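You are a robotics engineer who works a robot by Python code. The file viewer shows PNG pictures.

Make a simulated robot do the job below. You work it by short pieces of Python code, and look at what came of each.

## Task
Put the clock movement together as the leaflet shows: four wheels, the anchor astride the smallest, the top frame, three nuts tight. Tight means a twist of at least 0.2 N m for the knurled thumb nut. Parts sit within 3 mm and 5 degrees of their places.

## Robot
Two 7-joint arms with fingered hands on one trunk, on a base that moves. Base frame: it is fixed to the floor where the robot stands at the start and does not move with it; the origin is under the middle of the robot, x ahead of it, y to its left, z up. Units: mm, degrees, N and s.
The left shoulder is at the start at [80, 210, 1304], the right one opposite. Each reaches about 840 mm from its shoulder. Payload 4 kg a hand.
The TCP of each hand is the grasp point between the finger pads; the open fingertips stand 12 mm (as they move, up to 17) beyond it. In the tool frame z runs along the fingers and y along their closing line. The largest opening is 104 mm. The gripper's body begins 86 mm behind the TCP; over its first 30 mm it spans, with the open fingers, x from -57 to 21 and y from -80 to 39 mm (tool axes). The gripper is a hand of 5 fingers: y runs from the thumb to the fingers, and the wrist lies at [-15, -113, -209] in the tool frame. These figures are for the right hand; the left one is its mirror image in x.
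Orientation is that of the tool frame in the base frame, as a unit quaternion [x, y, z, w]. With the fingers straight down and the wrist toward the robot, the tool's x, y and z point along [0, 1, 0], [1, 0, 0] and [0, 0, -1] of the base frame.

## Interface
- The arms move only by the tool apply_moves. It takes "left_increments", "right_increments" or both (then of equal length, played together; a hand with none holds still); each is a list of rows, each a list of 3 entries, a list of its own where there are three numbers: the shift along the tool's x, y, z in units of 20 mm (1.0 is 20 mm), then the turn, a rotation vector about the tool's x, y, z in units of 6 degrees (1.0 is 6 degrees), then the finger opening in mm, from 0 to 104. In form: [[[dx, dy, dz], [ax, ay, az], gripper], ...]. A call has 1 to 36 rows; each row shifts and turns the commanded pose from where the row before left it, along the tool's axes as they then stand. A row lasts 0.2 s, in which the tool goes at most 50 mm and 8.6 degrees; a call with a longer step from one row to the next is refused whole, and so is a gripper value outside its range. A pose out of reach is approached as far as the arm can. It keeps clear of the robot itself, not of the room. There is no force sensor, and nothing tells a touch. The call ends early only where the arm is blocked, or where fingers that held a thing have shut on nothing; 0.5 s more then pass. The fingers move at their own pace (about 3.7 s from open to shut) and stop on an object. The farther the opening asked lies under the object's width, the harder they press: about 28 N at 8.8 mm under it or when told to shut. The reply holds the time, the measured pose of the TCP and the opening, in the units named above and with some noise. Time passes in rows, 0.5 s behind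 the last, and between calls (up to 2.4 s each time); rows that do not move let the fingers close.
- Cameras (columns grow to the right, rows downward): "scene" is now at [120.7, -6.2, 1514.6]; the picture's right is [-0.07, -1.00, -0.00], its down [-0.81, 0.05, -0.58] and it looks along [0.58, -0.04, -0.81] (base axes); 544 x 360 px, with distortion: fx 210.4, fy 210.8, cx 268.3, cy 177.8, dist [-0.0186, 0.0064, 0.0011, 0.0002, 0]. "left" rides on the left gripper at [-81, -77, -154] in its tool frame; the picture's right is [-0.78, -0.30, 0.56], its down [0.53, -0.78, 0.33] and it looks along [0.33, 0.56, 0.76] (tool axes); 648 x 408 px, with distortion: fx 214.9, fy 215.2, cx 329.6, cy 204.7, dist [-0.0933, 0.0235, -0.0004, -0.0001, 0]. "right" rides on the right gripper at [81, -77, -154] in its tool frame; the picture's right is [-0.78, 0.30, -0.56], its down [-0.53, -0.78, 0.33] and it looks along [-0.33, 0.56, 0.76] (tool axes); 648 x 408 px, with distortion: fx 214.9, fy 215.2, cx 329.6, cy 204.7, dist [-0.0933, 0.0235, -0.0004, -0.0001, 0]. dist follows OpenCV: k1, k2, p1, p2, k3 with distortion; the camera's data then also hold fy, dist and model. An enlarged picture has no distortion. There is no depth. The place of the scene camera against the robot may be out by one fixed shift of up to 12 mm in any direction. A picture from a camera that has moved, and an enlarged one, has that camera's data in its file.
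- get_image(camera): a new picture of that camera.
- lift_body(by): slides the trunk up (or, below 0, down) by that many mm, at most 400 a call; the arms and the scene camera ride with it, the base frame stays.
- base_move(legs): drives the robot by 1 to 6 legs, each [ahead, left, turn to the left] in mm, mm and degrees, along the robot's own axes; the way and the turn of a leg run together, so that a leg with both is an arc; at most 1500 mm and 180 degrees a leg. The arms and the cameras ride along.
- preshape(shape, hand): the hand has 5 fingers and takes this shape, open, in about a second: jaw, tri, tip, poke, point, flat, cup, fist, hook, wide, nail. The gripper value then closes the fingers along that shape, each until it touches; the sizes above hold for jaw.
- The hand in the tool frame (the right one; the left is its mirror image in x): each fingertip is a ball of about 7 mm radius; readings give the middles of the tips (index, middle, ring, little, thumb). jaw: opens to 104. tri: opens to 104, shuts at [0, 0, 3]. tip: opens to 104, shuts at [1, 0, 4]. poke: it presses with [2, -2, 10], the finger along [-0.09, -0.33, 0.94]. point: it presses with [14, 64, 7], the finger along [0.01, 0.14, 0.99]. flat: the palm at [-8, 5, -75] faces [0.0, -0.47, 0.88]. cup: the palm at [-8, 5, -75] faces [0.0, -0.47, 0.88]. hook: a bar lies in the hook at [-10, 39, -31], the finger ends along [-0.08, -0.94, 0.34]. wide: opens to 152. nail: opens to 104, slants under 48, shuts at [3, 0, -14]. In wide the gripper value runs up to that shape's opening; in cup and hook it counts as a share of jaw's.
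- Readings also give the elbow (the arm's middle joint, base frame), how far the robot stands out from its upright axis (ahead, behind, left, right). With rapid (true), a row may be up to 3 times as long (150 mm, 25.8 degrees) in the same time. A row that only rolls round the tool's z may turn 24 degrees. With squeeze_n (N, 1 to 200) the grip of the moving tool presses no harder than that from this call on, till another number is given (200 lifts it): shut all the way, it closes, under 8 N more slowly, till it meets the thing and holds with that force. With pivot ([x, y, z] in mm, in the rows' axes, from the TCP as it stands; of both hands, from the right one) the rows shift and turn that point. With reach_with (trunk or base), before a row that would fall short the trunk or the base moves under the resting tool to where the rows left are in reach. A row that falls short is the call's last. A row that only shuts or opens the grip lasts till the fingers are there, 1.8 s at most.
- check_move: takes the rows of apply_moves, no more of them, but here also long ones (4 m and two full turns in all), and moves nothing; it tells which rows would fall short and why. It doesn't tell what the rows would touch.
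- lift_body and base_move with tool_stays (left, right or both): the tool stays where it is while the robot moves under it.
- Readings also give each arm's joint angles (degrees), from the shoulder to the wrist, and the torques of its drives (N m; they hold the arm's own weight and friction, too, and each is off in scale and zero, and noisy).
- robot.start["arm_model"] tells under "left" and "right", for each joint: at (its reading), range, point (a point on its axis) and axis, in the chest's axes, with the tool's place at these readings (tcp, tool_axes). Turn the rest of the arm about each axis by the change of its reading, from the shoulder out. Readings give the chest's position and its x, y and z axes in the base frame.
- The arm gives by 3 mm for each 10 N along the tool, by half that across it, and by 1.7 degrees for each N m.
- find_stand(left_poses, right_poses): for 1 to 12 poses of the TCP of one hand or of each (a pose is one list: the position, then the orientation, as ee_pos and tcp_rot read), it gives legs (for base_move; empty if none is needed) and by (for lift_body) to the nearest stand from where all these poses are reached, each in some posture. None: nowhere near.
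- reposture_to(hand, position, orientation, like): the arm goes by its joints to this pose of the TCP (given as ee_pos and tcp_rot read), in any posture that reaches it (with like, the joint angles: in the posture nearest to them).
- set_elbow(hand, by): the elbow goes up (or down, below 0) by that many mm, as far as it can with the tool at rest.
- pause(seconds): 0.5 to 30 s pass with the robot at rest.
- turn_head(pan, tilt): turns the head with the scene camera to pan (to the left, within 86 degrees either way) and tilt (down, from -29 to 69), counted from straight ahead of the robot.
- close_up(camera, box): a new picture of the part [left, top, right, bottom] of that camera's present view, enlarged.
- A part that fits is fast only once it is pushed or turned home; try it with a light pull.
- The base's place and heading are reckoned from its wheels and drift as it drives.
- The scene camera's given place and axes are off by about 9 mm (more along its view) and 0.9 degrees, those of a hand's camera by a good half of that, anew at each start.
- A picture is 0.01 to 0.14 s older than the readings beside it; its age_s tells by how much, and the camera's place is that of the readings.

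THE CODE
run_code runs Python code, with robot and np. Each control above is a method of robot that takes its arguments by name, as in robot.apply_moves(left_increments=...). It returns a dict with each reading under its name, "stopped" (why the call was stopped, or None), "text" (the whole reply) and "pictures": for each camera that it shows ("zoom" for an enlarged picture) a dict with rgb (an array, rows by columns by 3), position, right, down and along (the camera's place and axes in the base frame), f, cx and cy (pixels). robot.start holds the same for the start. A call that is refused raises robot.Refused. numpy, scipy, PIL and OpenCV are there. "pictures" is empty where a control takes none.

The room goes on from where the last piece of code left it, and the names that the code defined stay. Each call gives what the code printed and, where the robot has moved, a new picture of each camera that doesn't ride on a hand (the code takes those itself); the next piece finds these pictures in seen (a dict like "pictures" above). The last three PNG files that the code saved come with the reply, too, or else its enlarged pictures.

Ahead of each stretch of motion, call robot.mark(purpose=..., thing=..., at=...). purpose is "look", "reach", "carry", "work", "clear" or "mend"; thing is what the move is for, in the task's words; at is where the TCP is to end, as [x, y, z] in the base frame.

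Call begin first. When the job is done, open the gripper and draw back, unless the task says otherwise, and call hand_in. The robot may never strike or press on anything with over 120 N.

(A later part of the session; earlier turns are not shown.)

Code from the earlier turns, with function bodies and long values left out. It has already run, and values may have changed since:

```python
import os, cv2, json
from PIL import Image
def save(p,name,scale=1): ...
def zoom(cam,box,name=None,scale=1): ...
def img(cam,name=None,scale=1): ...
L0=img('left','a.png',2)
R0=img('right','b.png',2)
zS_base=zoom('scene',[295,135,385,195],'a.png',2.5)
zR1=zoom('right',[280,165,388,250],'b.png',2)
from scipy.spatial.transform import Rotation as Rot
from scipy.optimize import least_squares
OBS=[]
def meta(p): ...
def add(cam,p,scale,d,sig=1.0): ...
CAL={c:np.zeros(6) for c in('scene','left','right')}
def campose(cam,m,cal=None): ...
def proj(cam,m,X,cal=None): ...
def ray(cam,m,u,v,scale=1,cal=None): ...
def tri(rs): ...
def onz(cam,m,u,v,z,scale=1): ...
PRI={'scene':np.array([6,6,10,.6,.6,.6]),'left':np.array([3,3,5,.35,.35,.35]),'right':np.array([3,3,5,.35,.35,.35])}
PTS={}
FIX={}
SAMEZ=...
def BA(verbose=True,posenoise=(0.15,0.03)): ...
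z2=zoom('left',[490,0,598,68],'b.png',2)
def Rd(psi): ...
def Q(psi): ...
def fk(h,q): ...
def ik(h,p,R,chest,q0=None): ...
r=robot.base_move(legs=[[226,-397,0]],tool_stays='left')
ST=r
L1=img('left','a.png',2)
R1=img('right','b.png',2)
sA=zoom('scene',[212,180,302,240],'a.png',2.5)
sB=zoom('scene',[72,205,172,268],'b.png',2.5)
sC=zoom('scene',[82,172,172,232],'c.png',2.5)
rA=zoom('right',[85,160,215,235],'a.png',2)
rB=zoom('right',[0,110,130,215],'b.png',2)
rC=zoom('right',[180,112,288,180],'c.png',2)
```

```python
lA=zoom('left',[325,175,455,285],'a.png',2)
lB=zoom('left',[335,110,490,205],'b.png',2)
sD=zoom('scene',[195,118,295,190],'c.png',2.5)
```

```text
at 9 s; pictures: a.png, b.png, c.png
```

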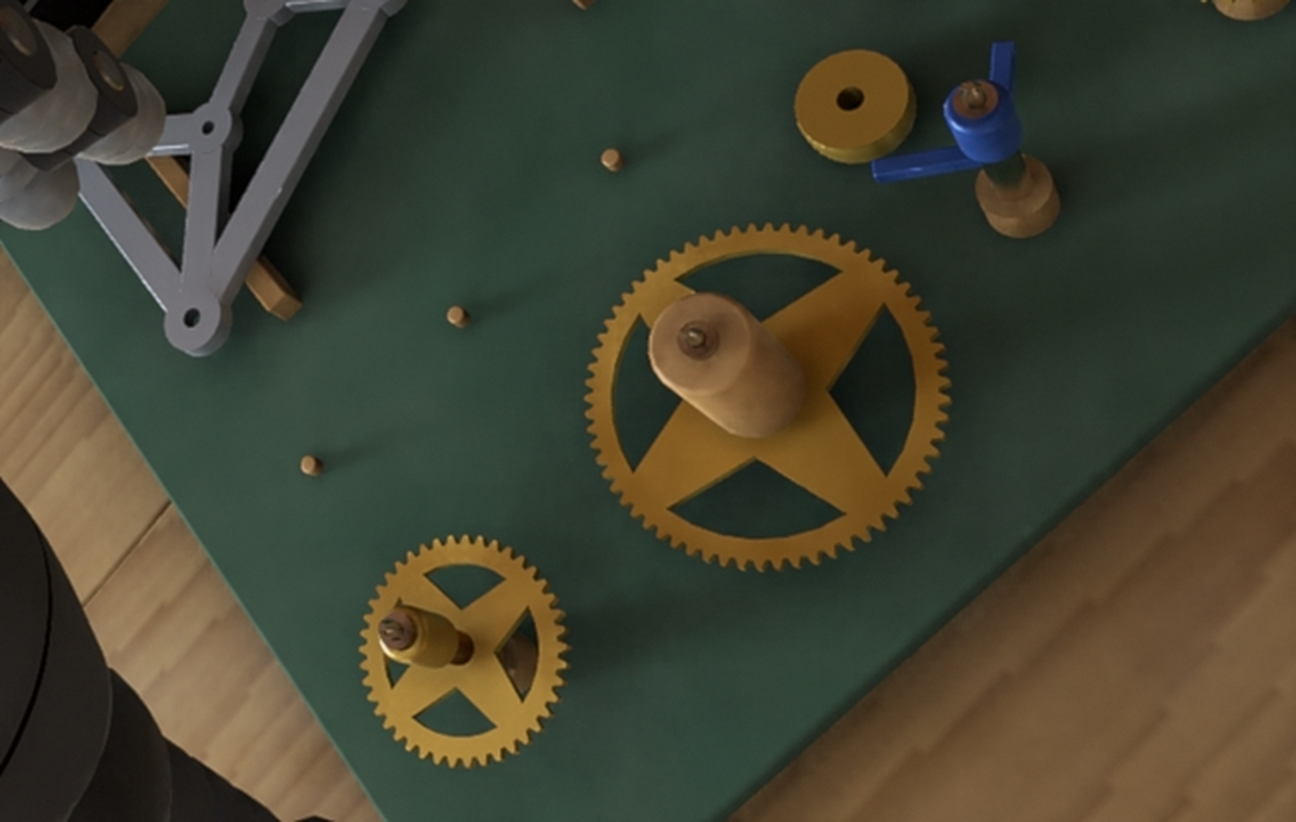

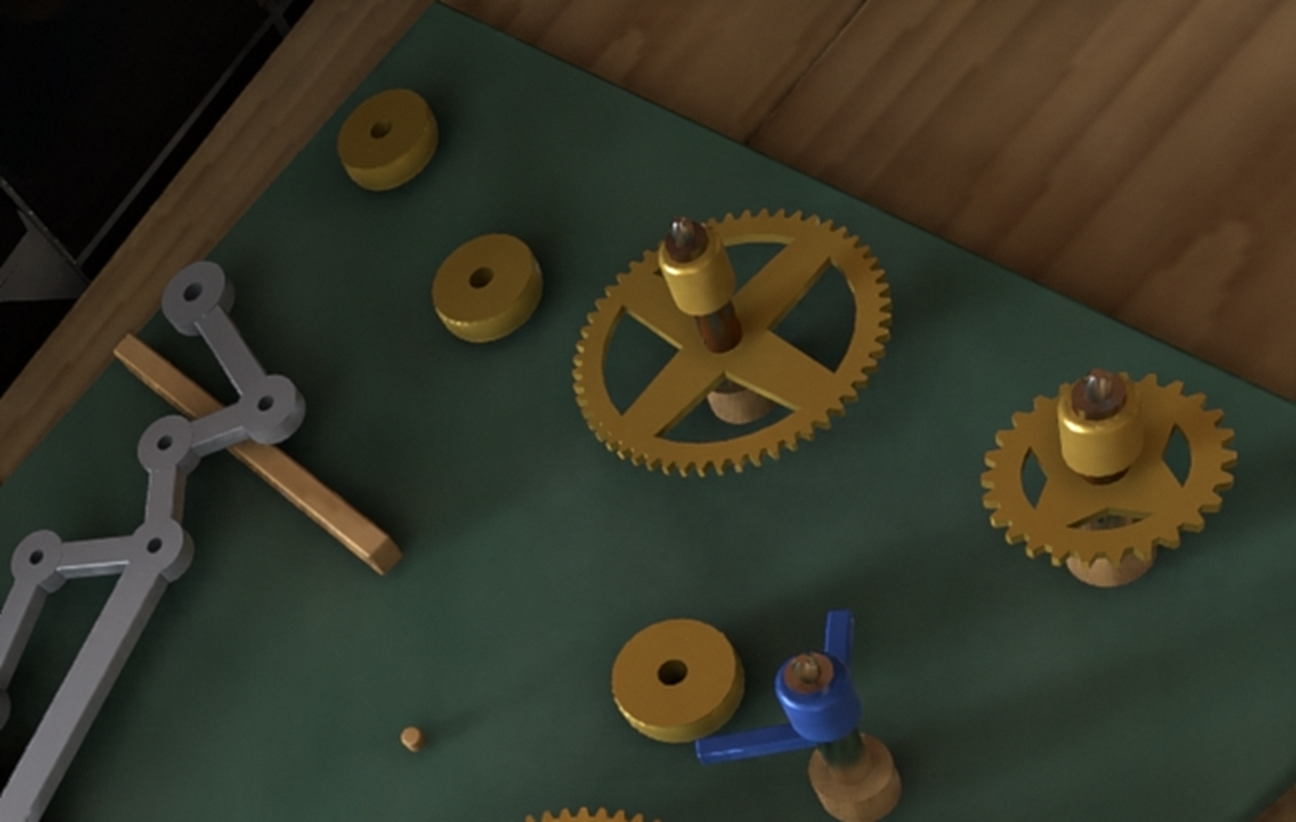

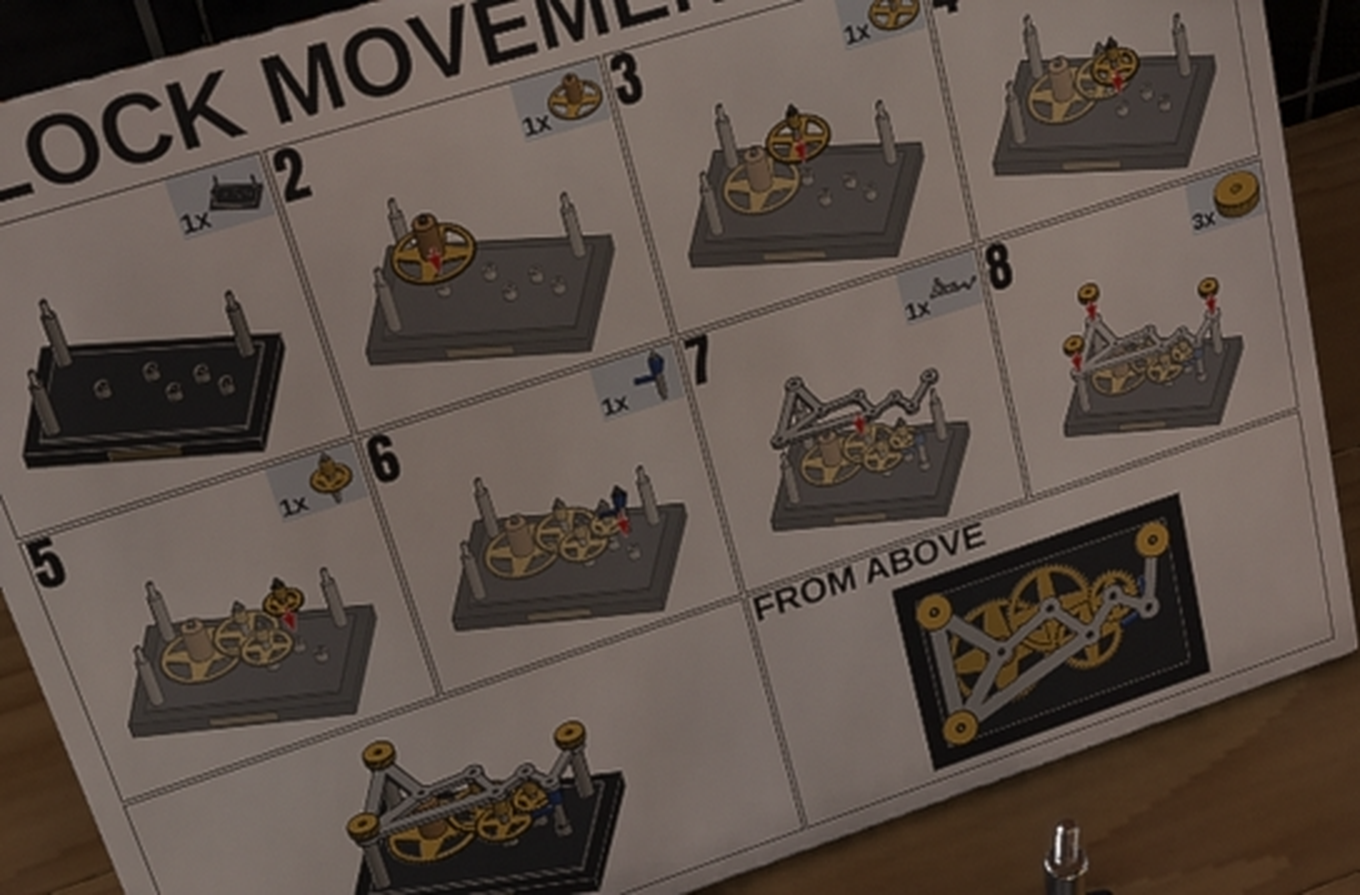

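```python
add('left',z2,2,dict(lf1=(229,293),lf2=(237,485),lf3=(564,34)))
add('scene',zS_base,2.5,dict(lf2=(170,76)))
add('right',zR1,2,dict(lf4=(991,62)))
add('right',zR1,2,dict(S1=(498,427),S2=(557,99)),2)
add('scene',zS_base,2.5,dict(S1=(535,446),S2=(389,193)),2)
for o in OBS: o[1]['epoch']=0
add('scene',sA,2.5,dict(B1=(492,492),B2=(647.5,378),B3=(778.5,463),B4=(846,358),B5=(965.5,396),lf2=(117,65)))
add('scene',sA,2.5,dict(P1=(313,594),P2=(242,225),P3=(965,69),S1=(324,628),S2=(256,262),S3=(964,110)),2)
add('scene',sB,2.5,dict(Fp1=(242,181),peg1=(240,395),peg2=(492,323),peg3=(737,253),nutA=(910,322)))
add('scene',sB,2.5,dict(W1=(481,468),W3=(35,599),An=(812,387),W4=(1114,298)),3)
add('scene',sC,2.5,dict(Fp1=(117,666),Fp2=(167,348),Fw1=(326,454),Fw2=(516,340),Fw3=(617,409),Fw4=(717,310),Fa=(821,339),Fp3=(874,174),nutC=(1147,138),nutB=(1074,351),nutA=(859,823),peg2=(394,823),peg3=(666,746)))
add('scene',sC,2.5,dict(W2=(1032,472),W4=(1087,797)),3)
add('scene',sD,2.5,dict(lf1=(379,753),lf2=(361,827),lf3=(569,734),lf4=(933,611),lf5=(960,727),lf6=(1152,539)))
add('right',rA,2,dict(B1=(119,264),B2=(514,276),B3=(585.5,474),B4=(806.5,416),B5=(912,548),lf5=(1263,28)))
add('right',rA,2,dict(P3=(1126,210),S3=(1120,255)),2)
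add('right',rB,2,dict(P2=(463,60),S2=(516,130)),2)
add('right',rC,2,dict(lf4=(469,304),lf5=(411,512),lf6=(917,478)))
add('left',lA,2,dict(nutA=(850,98),peg1=(309,464),peg2=(456,315),peg3=(610,158),Fp1=(191,317),Fw1=(208,127)))
add('left',lA,2,dict(W1=(692,335),W3=(387,628),An=(972,89)),3)
add('left',lB,2,dict(nutA=(672,672),nutB=(481,277),nutC=(380,129),Fp3=(192,292),Fa=(265,403),Fw4=(164,442),Fw3=(153,544),Fw2=(36,556),peg3=(411,736)))
add('left',lB,2,dict(W2=(681,222),W4=(1097,375),An=(805,661)),3)
SAMEZ.append(['S1','S2','S3'])
PAT=[('Fw1','B1'),('Fw2','B2'),('Fw3','B3'),('Fw4','B4'),('Fa','B5'),('Fp1','P1'),('Fp2','P2'),('Fp3','P3'),('Fp1','S1'),('Fp2','S2'),('Fp3','S3')]
def rigid2(A,B):
    a=A-A.mean(0); b=B-B.mean(0); th=np.arctan2((a[:,0]*b[:,1]-a[:,1]*b[:,0]).sum(),(a*b).sum())
    R=np.array([[np.cos(th),-np.sin(th)],[np.sin(th),np.cos(th)]]); return th,R,B.mean(0)-R@A.mean(0),a@R.T-b
EP=np.zeros(3)
def BA(verbose=True,posenoise=(0.2,0.04),only=None):
    global EP,EK
    names=sorted({o[2] for o in OBS}); idx={n:i for i,n in enumerate(names)}
    X0=[]
    for n in names:
        if n in FIX: X0.append(FIX[n][0]); continue
        if n in PTS: X0.append(PTS[n]); continue
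        c,m,_,u,v,s=[o for o in OBS if o[2]==n][0]; X0.append(onz(c,m,u,v,850))
    keys=[]; kk=[]
    for c,m,n,u,v,s in OBS:
        k=(c,)+tuple(m['position'])+tuple(m['along'])
        if k not in keys: keys.append(k)
        kk.append(keys.index(k))
    cams=['scene','left','right']
    ci=np.array([cams.index(o[0]) for o in OBS]); pi=np.array([idx[o[2]] for o in OBS]); kk=np.array(kk)
    e0=np.array([o[1].get('epoch',1)==0 for o in OBS])
    Z={c:np.zeros(6) for c in cams}
    O=np.array([campose(o[0],o[1],Z)[0] for o in OBS]); RR=np.array([campose(o[0],o[1],Z)[1] for o in OBS])
    XY=[]
    for i,(c,m,n,u,v,s) in enumerate(OBS):
        d=RR[i].T@ray(c,m,u,v,1,Z)[1]; XY.append(d[:2]/d[2])
    XY=np.array(XY); W=np.array([min(o[1]['f'],1000)/(0.4*o[5]) for o in OBS])
    N=len(names); K=len(keys)
    def res(x,split=False):
        C=x[:18].reshape(3,6); X=x[18:18+3*N].reshape(N,3); E=x[18+3*N:-3].reshape(K,6); ep=x[-3:]
        c=C[ci]+E[kk]; XX=X[pi].copy()
        XX[e0]=Rot.from_euler('z',ep[2],degrees=True).apply(XX[e0])+[ep[0],ep[1],0]
        q=np.einsum('nij,ni->nj',RR,XX-O)-c[:,:3]
        q=Rot.from_rotvec(np.radians(c[:,3:])).inv().apply(q)
        r=(q[:,:2]/q[:,2:]-XY)*W[:,None]
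        if split: return r,(q[:,:2]/q[:,2:]-XY)*q[:,2:]
        out=[r.ravel()]+[C[i]/PRI[c] for i,c in enumerate(cams)]+[(E[:,:3]/posenoise[0]).ravel(),(E[:,3:]/posenoise[1]).ravel(),ep/[8,8,1]]
        for n,(Xf,s) in FIX.items():
            if n in idx: out.append((X[idx[n]]-Xf)/s)
        for g in SAMEZ:
            z=np.array([X[idx[n],2] for n in g if n in idx])
            if len(z)>1: out.append((z-z.mean())/0.15)
        out.append(rigid2(np.array([X[idx[a],:2] for a,b in PAT]),np.array([X[idx[b],:2] for a,b in PAT]))[3].ravel()/0.1)
        return np.concatenate(out)
    x0=np.concatenate([np.concatenate([CAL[c] for c in cams]),np.ravel(X0),np.zeros(6*K),EP])
    s=least_squares(res,x0,loss='soft_l1',f_scale=2.0)
    cov=np.linalg.pinv(s.jac.T@s.jac); sd=np.sqrt(np.diag(cov)); EP=s.x[-3:].copy()
    EK=dict(zip(keys,s.x[18+3*N:-3].reshape(K,6)))
    for i,c in enumerate(cams):
        CAL[c]=s.x[6*i:6*i+6].copy()
        if verbose: print(c,CAL[c],'+-',sd[6*i:6*i+6])
    r,mm=res(s.x,True)
    for n in names:
        i=idx[n]; PTS[n]=s.x[18+3*i:21+3*i].copy()
        if verbose and (only is None or n in only): print(n,PTS[n],'+-',sd[18+3*i:21+3*i],'res mm',np.round(np.linalg.norm(mm[pi==i],axis=1),1))
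    print('rms',np.sqrt((r**2).mean()),'epoch',EP)
BA()
```

```text
scene [ -4.91   0.47 -11.4   -0.52   0.37   0.23] +- [2.26 2.29 3.26 0.11 0.08 0.09]
left [0.63 0.87 1.26 0.15 0.19 0.36] +- [2.24 2.19 3.14 0.11 0.15 0.09]
right [ 1.61 -0.35  2.37  0.26 -0.02 -0.04] +- [2.28 2.14 3.14 0.11 0.07 0.09]
An [602.57  39.71 861.65] +- [2.63 2.26 3.05] res mm [0.2 0.2 0.5 0.9 0.1 0.1]
B1 [ 672.04 -323.34  816.18] +- [2.63 2.26 3.01] res mm [0.1 0.2 0. ]
B2 [ 701.22 -362.2   816.09] +- [2.64 2.26 3.02] res mm [0.2 0.5 0.2 0.1]
B3 [ 676.13 -394.12  816.16] +- [2.63 2.25 3.02] res mm [0.1 0.2 0. ]
B4 [ 704.13 -412.57  816.14] +- [2.65 2.26 3.02] res mm [0.  0.1 0. ]
B5 [ 691.49 -442.    816.2 ] +- [2.64 2.26 3.02] res mm [0.2 0.1 0.1]
Fa [779.63 104.59 807.89] +- [2.71 2.35 3.09] res mm [0.2 0.1 0.1 0. ]
Fp1 [694.18 250.06 807.82] +- [2.71 2.41 3.1 ] res mm [0.1 0.2 0.2 0.1 0.2 0.1]
Fp2 [786.66 276.03 807.81] +- [2.76 2.45 3.1 ] res mm [0.1 0.2]
Fp3 [832.35 106.06 807.88] +- [2.73 2.36 3.1 ] res mm [0.3 0.2 0.1]
Fw1 [752.2  221.63 807.79] +- [2.74 2.41 3.09] res mm [0.1 0.2 0.3 0.2]
Fw2 [783.97 184.84 807.87] +- [2.74 2.4  3.1 ] res mm [0.  0.2 0.1 0.2]
Fw3 [761.1  151.29 807.92] +- [2.72 2.37 3.09] res mm [0.3 0.3 0.2 0.  0.2]
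Fw4 [790.26 134.79 807.87] +- [2.72 2.37 3.1 ] res mm [0.2 0.2 0.2 0.1]
P1 [ 616.02 -291.08  887.1 ] +- [2.6  2.24 2.99] res mm [0.7 0.5 0.3]
P2 [ 710.02 -271.35  887.17] +- [2.63 2.27 2.99] res mm [0.3 0.6 0.3 0.2]
P3 [ 744.18 -444.05  887.11] +- [2.66 2.27 2.99] res mm [0.8 0.1]
S1 [ 616.04 -291.07  867.85] +- [2.6  2.24 2.99] res mm [0.  0.4 0.3]
S2 [ 710.06 -271.38  867.84] +- [2.64 2.27 2.99] res mm [0.6 0.3 0.7 0.3]
S3 [ 744.19 -444.08  867.83] +- [2.66 2.27 3.  ] res mm [0.4 0.2]
W1 [586.55 112.92 861.64] +- [2.65 2.3  3.05] res mm [0.2 0.2 0.4 0.7 0.5]
W2 [705.28   6.35 861.66] +- [2.69 2.29 3.05] res mm [0.3 0.1 0.2 0.2 0.1]
W3 [561.24 204.15 861.66] +- [2.67 2.36 3.05] res mm [0.3 0.4 0.7 0.1]
W4 [621.89 -27.4  861.66] +- [2.62 2.26 3.04] res mm [0.3 0.1 0.3 0.5 0.2 0.1]
lf1 [ 804.64 -234.63  855.13] +- [2.69 2.29 3.  ] res mm [0.  0.2]
lf2 [ 789.85 -226.95  836.93] +- [2.69 2.28 3.  ] res mm [0.  0.6 0.2 0.5]
lf3 [ 817.43 -291.73  842.13] +- [2.71 2.3  3.02] res mm [0.  0.1]
lf4 [ 860.68 -410.72  841.88] +- [2.72 2.29 3.08] res mm [0.1 0.4 0.1]
lf5 [ 840.58 -418.16  803.08] +- [2.84 2.32 3.35] res mm [0.2 0.1 0. ]
lf6 [ 889.45 -486.14  838.88] +- [3.11 2.31 3.6 ] res mm [0.2 0.1]
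nutA [643.98  57.89 803.33] +- [2.64 2.29 3.06] res mm [0.2 0.1 0.1 0.4 0.1 0.1 0.2 0.1]
nutB [774.58  39.55 803.42] +- [2.72 2.33 3.06] res mm [0.1 0.2 0.4 0.1 0.1]
nutC [843.15  37.02 803.33] +- [2.78 2.36 3.07] res mm [0.  0.2 0.1]
peg1 [637.8  236.76 793.81] +- [2.71 2.39 3.08] res mm [0.4 0.1 0.1 0.2 0.1]
peg2 [654.71 177.23 793.79] +- [2.69 2.35 3.08] res mm [0.  0.1 0.2 0.1 0.3 0.2 0.2]
peg3 [671.47 117.55 793.75] +- [2.68 2.32 3.08] res mm [0.  0.2 0.2 0.2 0.  0.1 0.1]
rms 0.46192260168420457 epoch [ 1.72  3.36 -0.13]
at 9 s; pictures: none, as the robot has not moved
```

```python
def sample(cam,p,P3,gain=1.0):
    uv=proj(cam,p,P3).astype(np.float32)
    im=cv2.remap(np.asarray(p['rgb']).astype(np.uint8),uv[...,0],uv[...,1],cv2.INTER_CUBIC)
    return (255*(im/255.)**(1/gain)).astype(np.uint8)
def side(cam,p,c,z0,z1,hw=30,s=8,gain=1.5):
    o,_=campose(cam,p); d=np.array(c[:2])-o[:2]; el=np.degrees(np.arctan2(o[2]-(z0+z1)/2,np.linalg.norm(d))); d/=np.linalg.norm(d); rt=np.array([d[1],-d[0]])
    a,z=np.meshgrid(np.arange(-hw,hw,1/s),np.arange(z1,z0,-1/s))
    im=sample(cam,p,np.stack([c[0]+a*rt[0],c[1]+a*rt[1],z],-1),gain); ov=im.copy()
    for zz in range(int(np.ceil(z0/5)*5),int(z1),5):
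        y=int(round((z1-zz)*s)); cv2.line(ov,(0,y),(im.shape[1],y),(0,255,255) if zz%10==0 else (0,120,120),1)
    for aa in range(-int(hw//5)*5,hw,5):
        x=int(round((aa+hw)*s)); cv2.line(ov,(x,0),(x,im.shape[0]),(255,0,0) if aa==0 else (0,120,120),1)
    im=cv2.addWeighted(im,.65,ov,.35,0)
    for zz in range(int(np.ceil(z0/10)*10),int(z1),10): cv2.putText(im,str(zz),(2,int((z1-zz)*s)-2),0,.4,(255,255,255),1)
    cv2.putText(im,'%s az%.0f el%.0f'%(cam,np.degrees(np.arctan2(d[1],d[0])),el),(40,12),0,.45,(255,255,255),1)
    return im
def top(cam,p,c,z,hw=20,s=10,gain=1.5,circles=(),step=5):
    # picture: up=+x, left=+y
    b,a=np.meshgrid(np.arange(hw,-hw,-1/s),np.arange(hw,-hw,-1/s))
    im=sample(cam,p,np.stack([c[0]+a,c[1]+b,np.full(a.shape,z)],-1),gain); ov=im.copy()
    for aa in range(-int(hw//step)*step,hw,step):
        x=int(round((aa+hw)*s)); col=(255,0,0) if aa==0 else (0,120,120)
        cv2.line(ov,(x,0),(x,im.shape[0]),col,1); cv2.line(ov,(0,x),(im.shape[0],x),col,1)
    im=cv2.addWeighted(im,.7,ov,.3,0)
    for r_ in circles: cv2.circle(im,(int(hw*s*16),int(hw*s*16)),int(r_*s*16),(0,255,0),1,cv2.LINE_AA,4)
    cv2.putText(im,'%s z%.1f'%(cam,z),(4,12),0,.45,(255,255,255),1)
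    return im
def cat(ims,name):
    H=max(i.shape[0] for i in ims)
    Image.fromarray(np.hstack([np.pad(i,((0,H-i.shape[0]),(0,4),(0,0))) for i in ims])).save(name)
cat([side('scene',sB,PTS['An'],775,870,22),side('scene',sB,PTS['W4'],775,870,25),side('scene',sB,PTS['W3'],775,870,32)],'a.png')
cat([side('scene',sB,PTS['W1'],760,870,48),side('scene',sC,PTS['W2'],760,870,40)],'b.png')
cat([side('scene',sC,PTS['nutB'],770,825,20),side('scene',sC,PTS['Fp1'],770,825,20),side('scene',sA,PTS['B1'],785,840,12),side('scene',sA,PTS['P2'],790,900,12),side('right',rB,PTS['P2'],790,900,12)],'c.png')
```

```text
at 9 s; pictures: a.png, b.png, c.png
```

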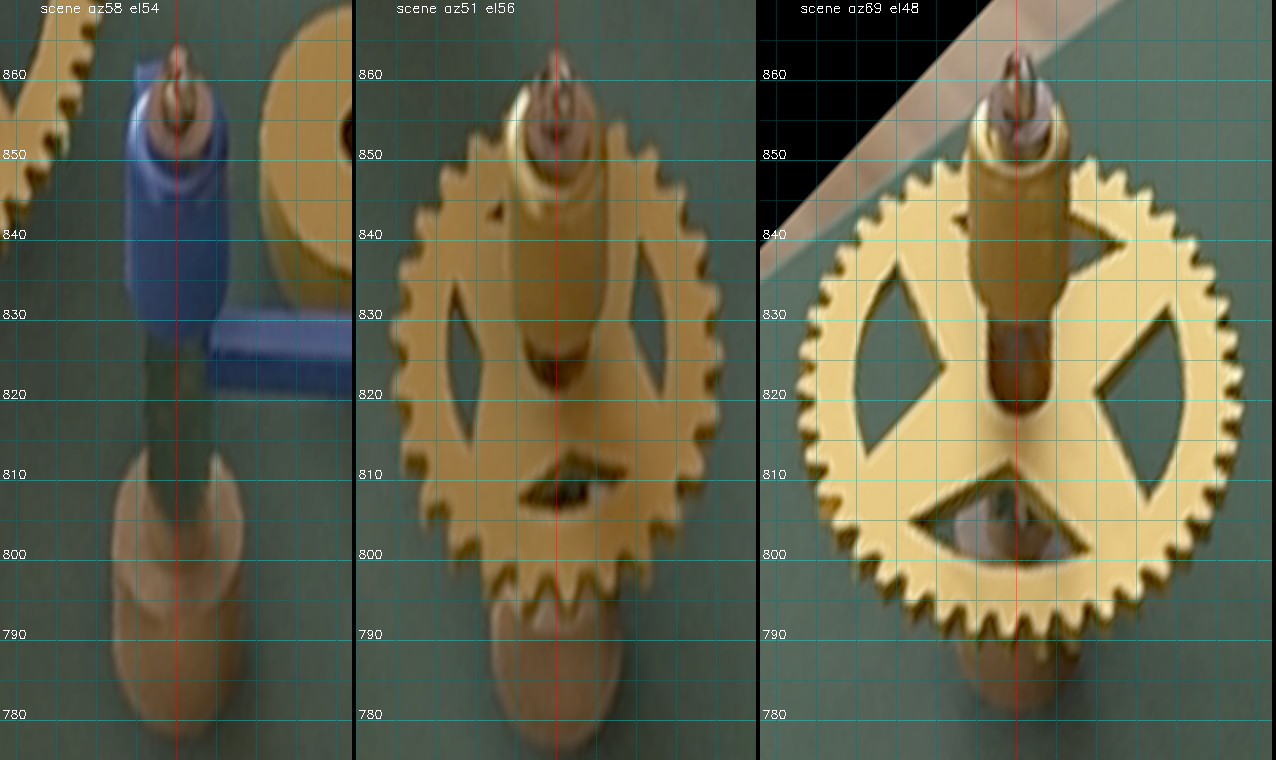

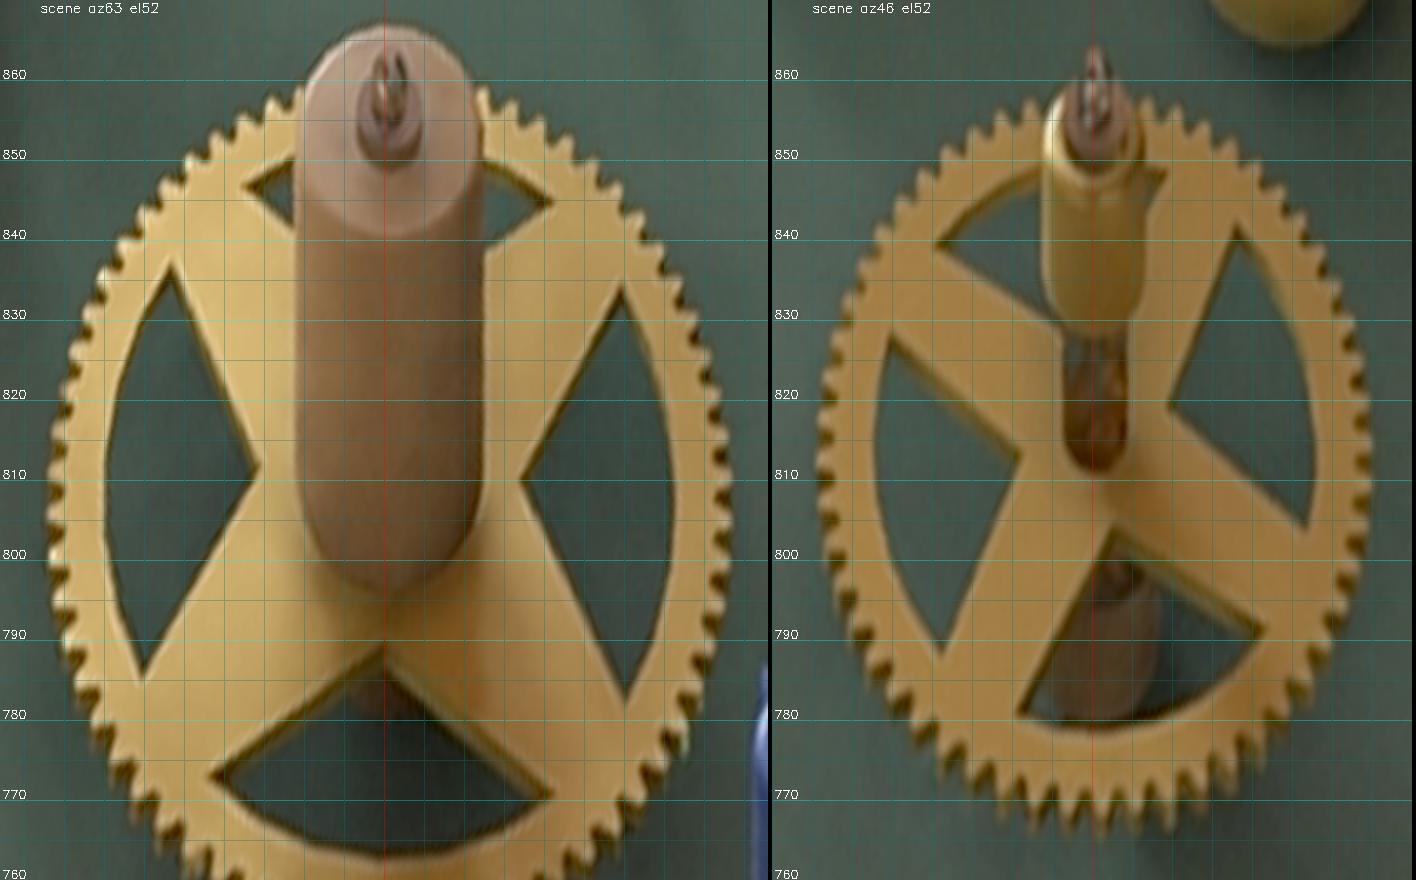

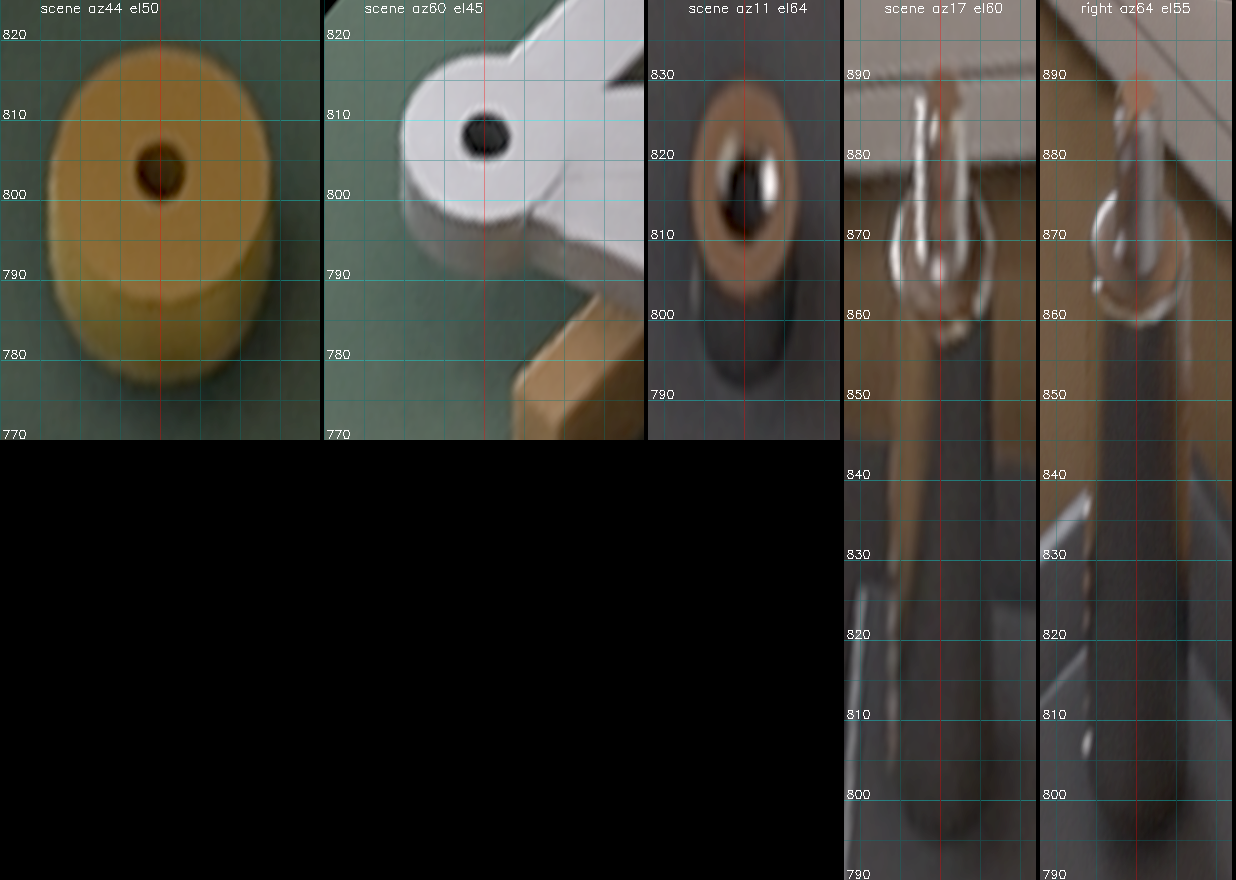

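```python
from scipy.spatial.transform import Slerp
from scipy.ndimage import gaussian_filter1d
CMD={}
def meas(h): return np.array(ST[h+'_ee_pos'],float),Rot.from_quat(ST[h+'_tcp_rot']).as_matrix()
GRIP={'left':104.,'right':104.}
for h in GRIP: CMD[h]=meas(h)
def yaw(R): return np.degrees(np.arctan2(R[1,1],R[0,1]))
def report(h='left'):
    p,R=meas(h); print('t',ST['clock'],h,'pos',p,'yaw %.1f'%yaw(R),'z-axis',np.round(R[:,2],4).tolist(),'open',ST[h+'_opening'],'| meas-cmd',p-CMD[h][0],np.degrees(Rot.from_matrix(R@CMD[h][1].T).as_rotvec()),'stopped',ST['stopped'])
    print('  tips',np.array(ST[h+'_fingertips']).tolist(),'\n  q',np.array(ST[h+'_joint angles']),'tau',np.array(ST[h+'_joint torques']),'chest z',ST['chest position'][2])
def path(h,wps,step=30,astep=7,round_=25,grip=None,gspan=(0,1),nmin=1):
    """wps: list of (pos,R); returns poses for rows on a smooth eased path"""
    P=[CMD[h][0]]+[np.array(w[0],float) for w in wps]; Rs=Rot.from_matrix([CMD[h][1]]+[w[1] for w in wps])
    L=[max(np.linalg.norm(P[i+1]-P[i]),np.degrees((Rs[i].inv()*Rs[i+1]).magnitude())*step/astep,1e-3) for i in range(len(wps))]
    s=np.concatenate([[0],np.cumsum(L)]); tot=s[-1]; P=np.array(P)
    def lin(t): return np.array([np.interp(t,s,P[:,k]) for k in range(3)])
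    def pos(t):
        for i in range(1,len(s)-1):
            rr=min(round_,L[i-1]/2,L[i]/2)
            if abs(t-s[i])<rr:
                a=(t-s[i]+rr)/(2*rr); return (1-a)**2*lin(s[i]-rr)+2*a*(1-a)*P[i]+a*a*lin(s[i]+rr)
        return lin(t)
    n=nmin
    while True:
        w=np.minimum(1,np.minimum(np.arange(n)+1,n-np.arange(n))/3.5); w=w/w.sum()*tot
        if w.max()<=step+1e-6: break
        n+=1
    ts=np.minimum(np.cumsum(w),tot); sl=Slerp(s,Rs); g0=GRIP[h]; g1=g0 if grip is None else grip
    return [(pos(t),sl(t).as_matrix(),g1 if (i+1)/n>=gspan[0] else g0) for i,t in enumerate(ts)]
def torows(h,poses):
    p,R=CMD[h]; rows=[]
    for pp,RR,g in poses:
        rows.append([(R.T@(pp-p)/20).tolist(),(np.degrees(Rot.from_matrix(R.T@RR).as_rotvec())/6).tolist(),float(g)]); p,R=pp,RR
    return rows
def play(h,poses,rep=True,**kw):
    global ST
    for i in range(0,len(poses),36):
        ch=poses[i:i+36]
        ST=robot.apply_moves(**{h+'_increments':torows(h,ch)},**kw)
        CMD[h]=(ch[-1][0].copy(),ch[-1][1].copy()); GRIP[h]=ch[-1][2]
        if ST['stopped']:
            print('STOPPED',ST['text']); report(h); CMD[h]=meas(h); return False
    if rep: report(h)
    return True
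def go(h,wps,kw={},**k): return play(h,path(h,wps,**k),**kw)
def grip(h,g,n=1,**kw): return play(h,[(CMD[h][0],CMD[h][1],g)]*n,**kw)
def look(cam,X,name=None,scale=2,k=6):
    p=img(cam); u,v=proj(cam,p,X); H,W=p['rgb'].shape[:2]; w,hh=W/k/2*0.9,H/k/2*0.9
    u=np.clip(u,w,W-w); v=np.clip(v,hh,H-hh)
    return zoom(cam,[u-w,v-hh,u+w,v+hh],name,scale)
tgt=np.array([*PTS['W1'][:2],895])
robot.mark(purpose='reach',thing='big wheel',at=[586.5,112.6,845])
ST=robot.preshape(shape='tri',hand='left'); report()
go('left',[(tgt,Rd(40))],grip=46)
L2=img('left','a.png',2); lC=look('left',PTS['W1']-[0,0,15],'b.png',2,k=4); sE=look('scene',tgt,'c.png',2.5)
```

```text
t 10.2 left pos [ 532.4  152.3 1030.3] yaw 0.8 z-axis [-0.0014, 0.0014, -1.0] open 102.1 | meas-cmd [-0.1  0.3 -0.3] [0. 0. 0.] stopped None
  tips [[-8.8, 58.1, 2.6], [9.0, 58.7, 3.4], [24.7, -7.6, -51.8], [36.6, -9.1, -56.7], [-0.1, -59.0, 2.3]] 
  q [  52.5   34.1   22.9   96.4   24.9 -114.3  -59.9] tau [-0.44 10.92 -0.78  3.99  0.67  0.44  0.02] chest z 1304.1
t 13.1 left pos [583.9 110.8 896.8] yaw 39.8 z-axis [-0.0001, 0.0045, -1.0] open 46.9 | meas-cmd [-2.65 -2.12  1.8 ] [ 0.26  0.01 -0.16] stopped None
  tips [[-9.1, 29.8, 4.3], [9.2, 29.7, 3.8], [24.8, -7.0, -55.4], [37.8, -7.9, -61.9], [0.1, -31.0, 3.9]] 
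  q [ 30.3   7.4  20.6  99.3   5.2 -69.9 -12.7] tau [-0.15  6.72 -0.15  6.04  0.17  0.76  0.  ] chest z 1303.8
at 13 s; pictures: scene, a.png, b.png, c.png
```

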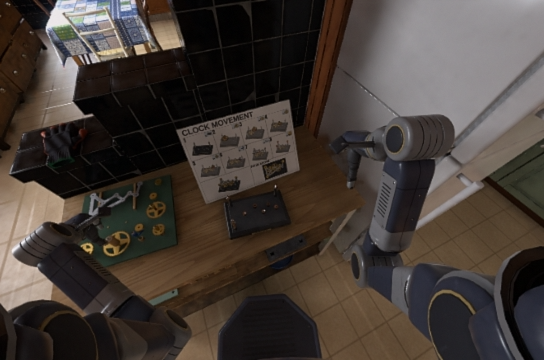

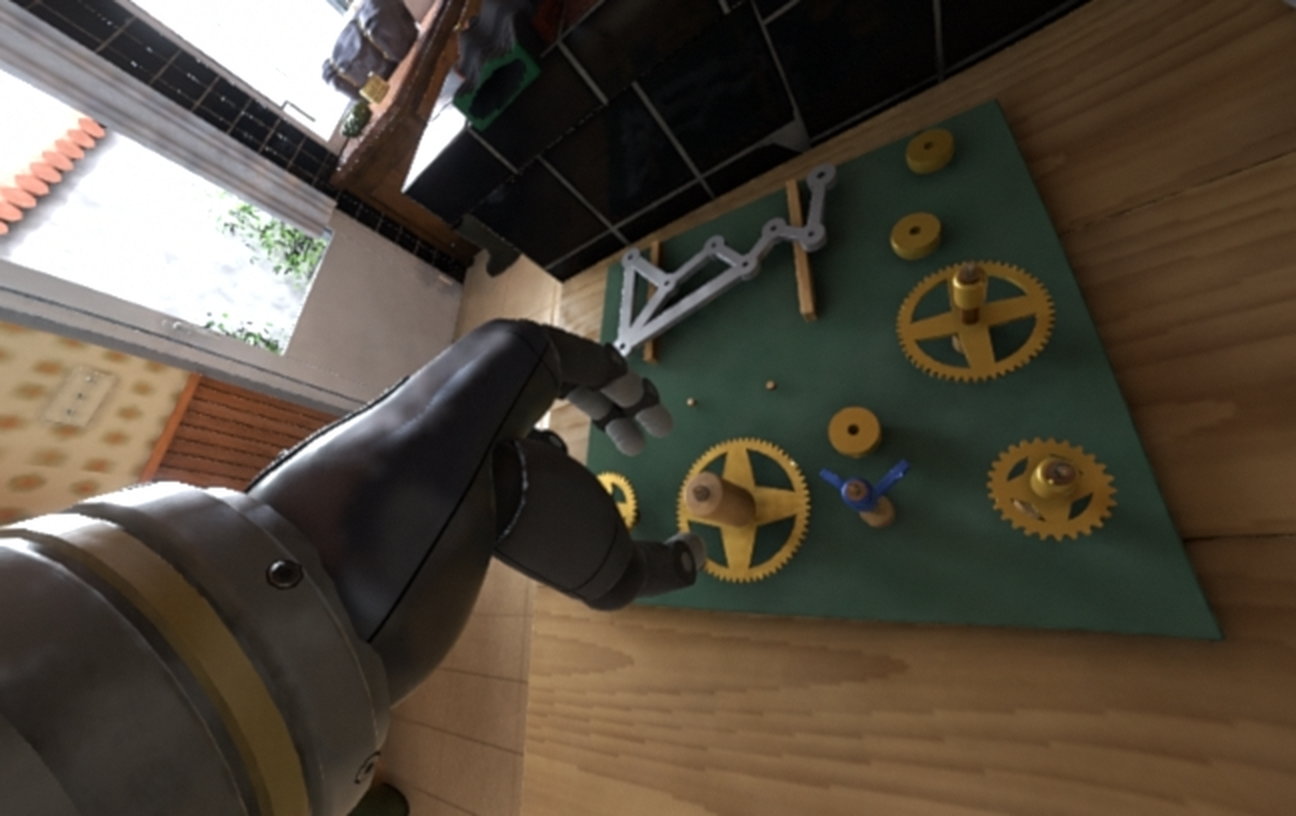

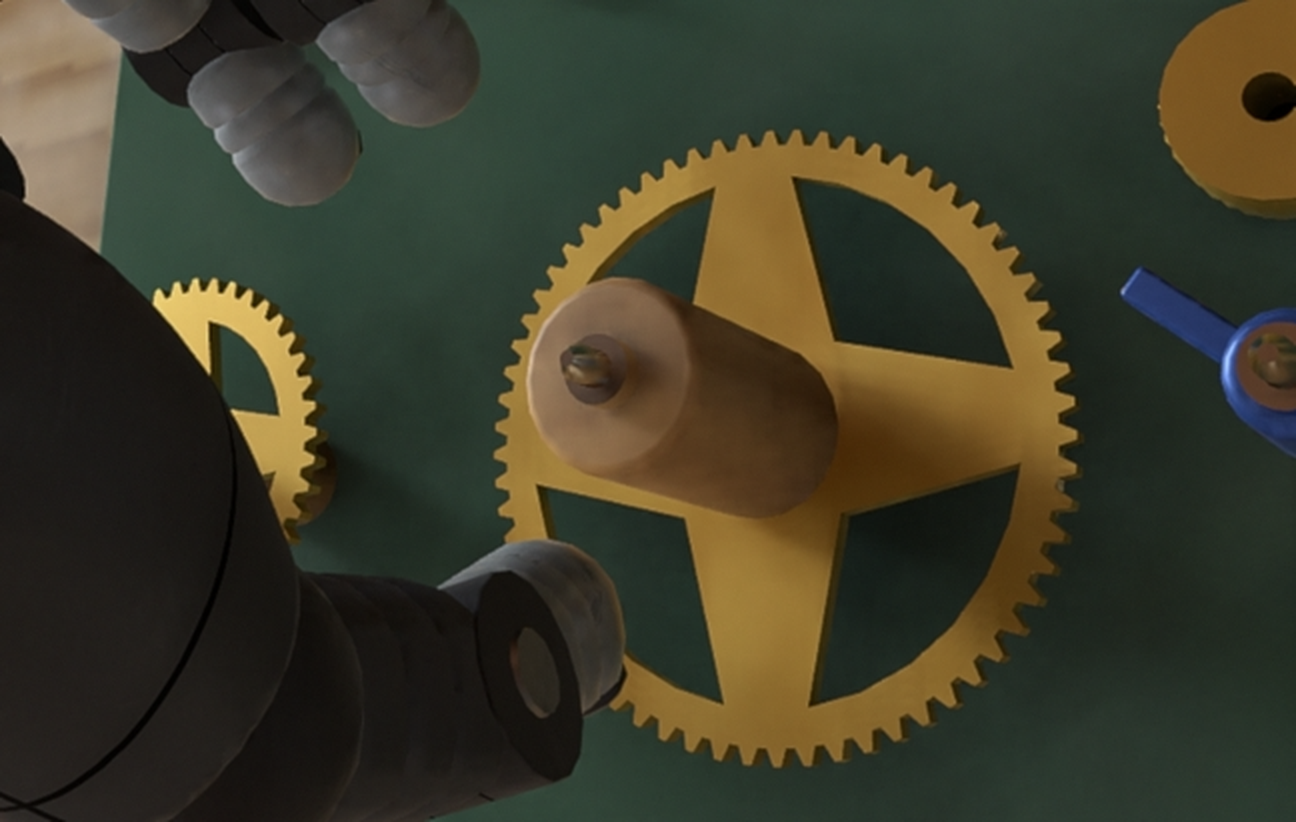

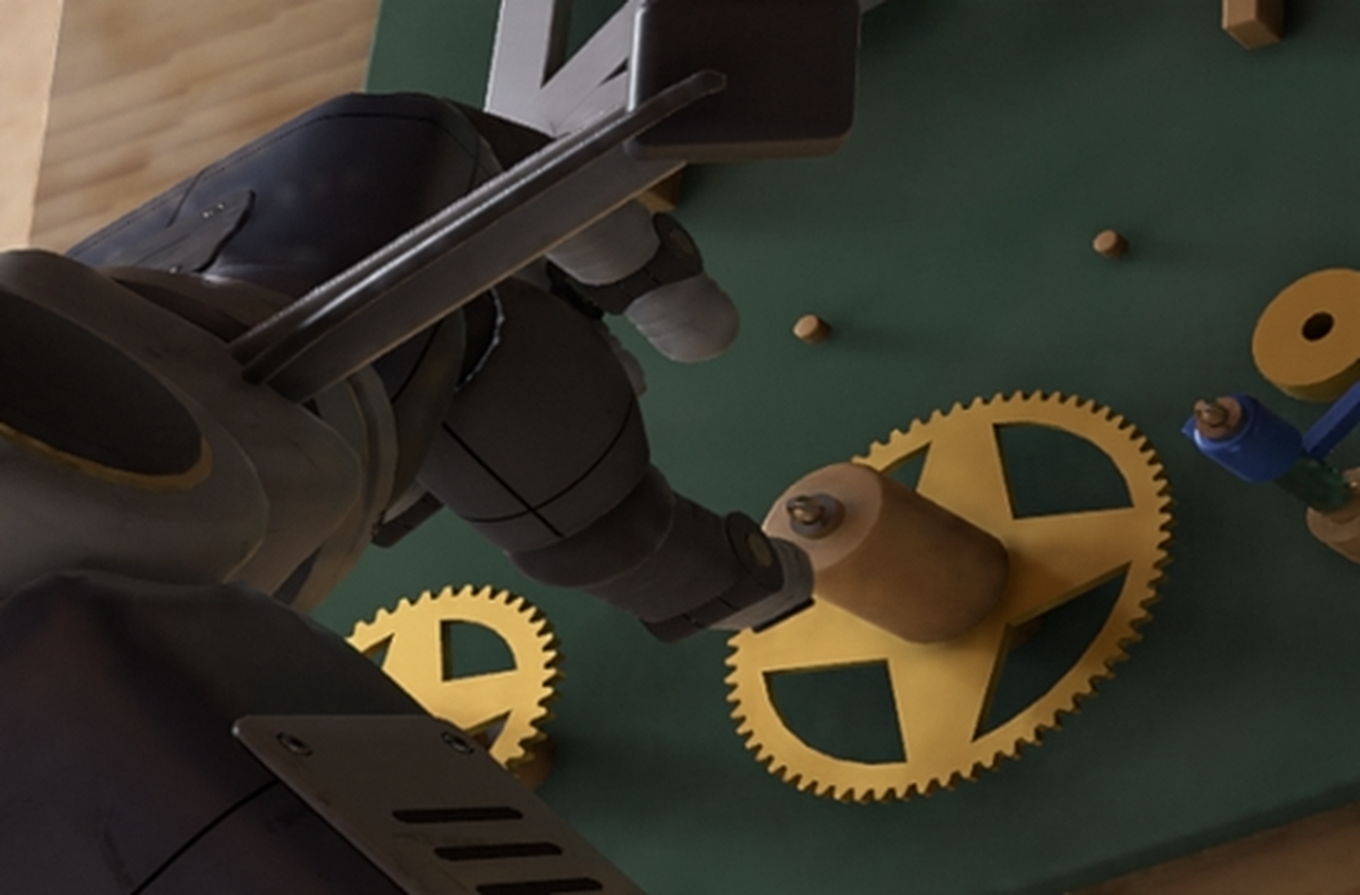

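```python
from scipy.ndimage import map_coordinates, gaussian_filter
def fitcircle(cam,p,X,r,search=3.0,arc=None,s=10,dr=0.6):
    hw=r+search+3
    a,b=np.meshgrid(np.arange(-hw,hw,1/s),np.arange(-hw,hw,1/s),indexing='ij')
    im=sample(cam,p,np.stack([X[0]+a,X[1]+b,np.full(a.shape,X[2])],-1),1.0).astype(float)
    gx=gaussian_filter(im,(1.5,1.5,0),order=(1,0,0)); gy=gaussian_filter(im,(1.5,1.5,0),order=(0,1,0))
    th=np.radians(np.arange(0,360,5) if arc is None else np.arange(arc[0],arc[1],4)); cs,sn=np.cos(th),np.sin(th)
    def g(x,y,cs,sn):
        co=[(x+hw)*s,(y+hw)*s]
        return np.sqrt(sum((map_coordinates(gx[...,k],co,order=1)*cs+map_coordinates(gy[...,k],co,order=1)*sn)**2 for k in range(3)))
    d=np.arange(-search,search+.01,.15); dx,dy=np.meshgrid(d,d,indexing='ij')
    sc=np.sqrt(g(dx[...,None]+r*cs,dy[...,None]+r*sn,cs,sn)).mean(-1); i,j=np.unravel_index(sc.argmax(),sc.shape); c=np.array([d[i],d[j]])
    rr=r+np.arange(-dr,dr,.03); G=g(c[0]+rr[:,None]*cs,c[1]+rr[:,None]*sn,cs,sn); re=rr[G.argmax(0)]
    E=c+np.stack([re*cs,re*sn],1)
    f=least_squares(lambda x:np.hypot(*(E-x[:2]).T)-x[2],[*c,r],loss='cauchy',f_scale=.1)
    return np.array([X[0]+f.x[0],X[1]+f.x[1],X[2]]),f.x[2],np.median(abs(f.fun))
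RAD=dict(nutA=3,nutB=3,nutC=3,Fp1=3.1,Fp2=3.1,Fp3=3.1,Fw1=2.3,Fw2=2.3,Fw3=2.3,Fw4=2.3,Fa=2.3,B1=6.5,B2=6.5,B3=6.5,B4=6.5,B5=6.5,peg1=2.4,peg2=2.4,peg3=2.4)
def auto(cam,names,out=None,commit=True,search=3.0):
    ims=[]
    for n in names:
        p=look(cam,PTS[n]); X,r_,e=fitcircle(cam,p,PTS[n],RAD[n],search)
        ok=e<0.12 and abs(r_-RAD[n])<0.45
        print(cam,n,(X-PTS[n])[:2],'r %.2f e %.2f'%(r_,e),'ok' if ok else 'REJECT')
        ims.append(top(cam,p,X,X[2],10,8,circles=[r_]))
        if ok and commit: add(cam,p,1,{n:tuple(proj(cam,p,X))})
    if out: cat(ims,out)
    return ims
for p in (L2,lC,img('left')): print(p['position'],p['age_s'])
p,R=meas('left'); print(p+R@[-81,-77,-154])
auto('left',['nutA','nutB','nutC','peg2','peg3'],'a.png',search=5)
auto('left',['Fp2','Fw1','Fw2','Fw3','Fw4','Fa','Fp3'],'b.png',search=5)
auto('scene',['nutA','nutB','nutC','Fp3','Fa','B1','B3','B5'],'c.png')
BA(only=['W1','nutA','B1','Fw1'])
```

```text
[ 576.5   -0.5 1050. ] 0.076
[ 576.5   -0.5 1050. ] 0.076
[ 576.5   -0.5 1050. ] 0.076
[ 576.69   -1.41 1050.3 ]
left nutA [0.94 0.92] r 3.26 e 0.04 ok
left nutB [1.68 1.03] r 3.29 e 0.03 ok
left nutC [1.85 0.89] r 3.26 e 0.04 ok
left peg2 [1.22 1.47] r 2.28 e 0.06 ok
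left peg3 [1.31 1.35] r 2.31 e 0.08 ok
left Fp2 [1.25 1.69] r 3.15 e 0.02 ok
left Fw1 [1.12 1.52] r 2.46 e 0.02 ok
left Fw2 [1.25 1.43] r 2.48 e 0.02 ok
left Fw3 [1.23 1.29] r 2.47 e 0.02 ok
left Fw4 [1.51 1.37] r 2.48 e 0.02 ok
left Fa [1.57 1.27] r 2.49 e 0.02 ok
left Fp3 [2.06 1.31] r 3.19 e 0.02 ok
scene nutA [-0.02  0.04] r 3.22 e 0.03 ok
scene nutB [-0.1   0.05] r 3.21 e 0.04 ok
scene nutC [-0.35 -0.17] r 3.21 e 0.05 ok
scene Fp3 [0.02 0.1 ] r 3.06 e 0.06 ok
scene Fa [-0.11  0.16] r 2.38 e 0.05 ok
scene B1 [0.3  0.31] r 6.53 e 0.04 ok
scene B3 [0.09 0.35] r 6.53 e 0.03 ok
scene B5 [0.39 0.37] r 6.54 e 0.04 ok
scene [ -5.91   0.9  -11.95  -0.48   0.33   0.26] +- [1.16 1.88 2.31 0.09 0.07 0.08]
left [0.09 2.   0.91 0.2  0.08 0.36] +- [1.56 1.11 2.1  0.08 0.08 0.08]
right [ 0.61 -0.95  1.07  0.29 -0.03 -0.  ] +- [1.68 1.27 2.15 0.1  0.07 0.08]
B1 [ 671.63 -321.68  817.3 ] +- [0.95 0.86 2.73] res mm [0.1 0.2 0.  0.1]
Fw1 [751.43 222.72 809.31] +- [0.85 0.76 2.75] res mm [0.2 0.1 0.2 0.2 0.1]
W1 [586.02 114.07 862.84] +- [0.75 0.7  2.71] res mm [0.1 0.2 0.4 0.7 0.5]
nutA [643.42  59.13 804.63] +- [0.73 0.65 2.72] res mm [0.2 0.1 0.1 0.3 0.  0.1 0.2 0.1 0.1 0.1]
rms 0.48274958709636173 epoch [ 1.61  3.8  -0.16]
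at 13 s; pictures: a.png, b.png, c.png
```

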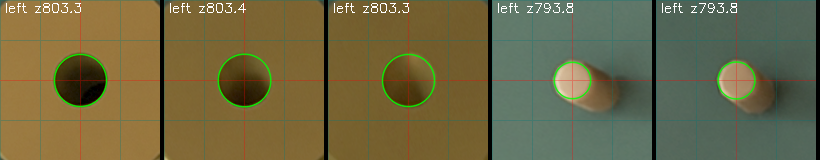

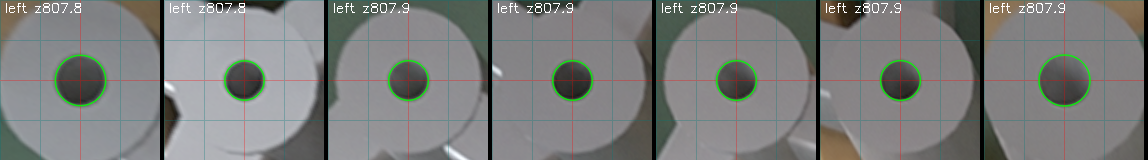

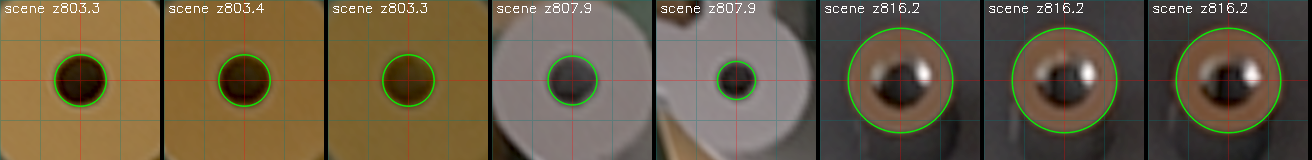

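```python
for k in ('nutA','nutB','nutC'): RAD[k]=3.25
for k in ('Fw1','Fw2','Fw3','Fw4','Fa'): RAD[k]=2.45
ZC={c:np.zeros(6) for c in CAL}
HE={'left':[],'right':[]}
def loghe(h,st,pic):
    o,Rc=campose(h,pic,ZC); p=np.array(st[h+'_ee_pos']); R=Rot.from_quat(st[h+'_tcp_rot']).as_matrix()
    HE[h].append((Rc.T@(p-o),Rc.T@R))
loghe('left',robot.start,L0); loghe('right',robot.start,R0); loghe('left',r,L1); loghe('right',r,R1); loghe('left',ST,L2); loghe('right',ST,img('right'))
for h in HE:
    for t,R_ in HE[h]: print(h,t,np.degrees(Rot.from_matrix(R_.T@HE[h][0][1]).as_rotvec()),R_.T@-t)
def tcp(h,pic=None):
    o,Rc=campose(h,pic or img(h),ZC)
    return o+Rc@np.mean([x[0] for x in HE[h]],0), Rc@Rot.from_matrix([x[1] for x in HE[h]]).mean().as_matrix()
p,R=tcp('left'); print(p,yaw(R),R[:,2])
tips=p+np.array(ST['left_fingertips'])@R.T
for cam,pic,sc,(u,v),i in (('left',lC,2,(420,65),0),('left',lC,2,(296,143),1),('scene',sE,2.5,(696,318),0)):
    o,d=ray(cam,pic,u,v,sc); e=o+d*((tips[i]-o)@d)-tips[i]; print(cam,i,e,R.T@e)
cat([side('left',lC,tips[0],875,915,15,12),side('left',lC,tips[1],875,915,15,12),side('scene',sE,tips[0],875,915,15,12),side('left',lC,tips[4],875,915,15,12)],'a.png'); print(tips)
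X,r_,e=fitcircle('left',lC,[*PTS['W1'][:2],PTS['W1'][2]-6],4.0); print(X,r_,e)
cat([top('left',lC,X,X[2],14,20,circles=[r_])],'b.png')
```

```text
left [ -0.64  33.03 187.27] [0. 0. 0.] [ -80.9   -78.83 -152.98]
left [ -0.41  32.17 188.17] [ 0.17 -0.12 -0.08] [ -80.37  -79.36 -153.9 ]
left [  0.66  33.93 186.44] [ 0.14 -0.1  -0.25] [ -80.18  -76.56 -153.7 ]
right [ -0.71  35.61 185.68] [0. 0. 0.] [  80.6   -75.83 -153.29]
right [ -2.09  34.33 187.53] [0.29 0.13 0.12] [  79.27  -76.51 -155.6 ]
right [ -0.84  35.37 186.82] [0.29 0.13 0.11] [  80.56  -75.69 -154.71]
[584.7  112.02 896.89] 39.98356449406715 [-0.  0. -1.]
left 0 [-1.02 -0.07 -0.3 ] [ 0.61 -0.83  0.3 ]
left 1 [-0.13 -0.32 -0.3 ] [-0.16 -0.31  0.3 ]
scene 0 [0.25 0.1  0.2 ] [-0.08  0.26 -0.2 ]
[[613.38 124.22 892.63]
 [601.54 138.17 893.18]
 [563.41 126.32 952.35]
 [554.37 135.68 958.89]
 [560.88  92.19 892.92]]
[587.06 114.55 856.84] 4.197758607175241 0.030341905093197674
at 13 s; pictures: a.png, b.png
```

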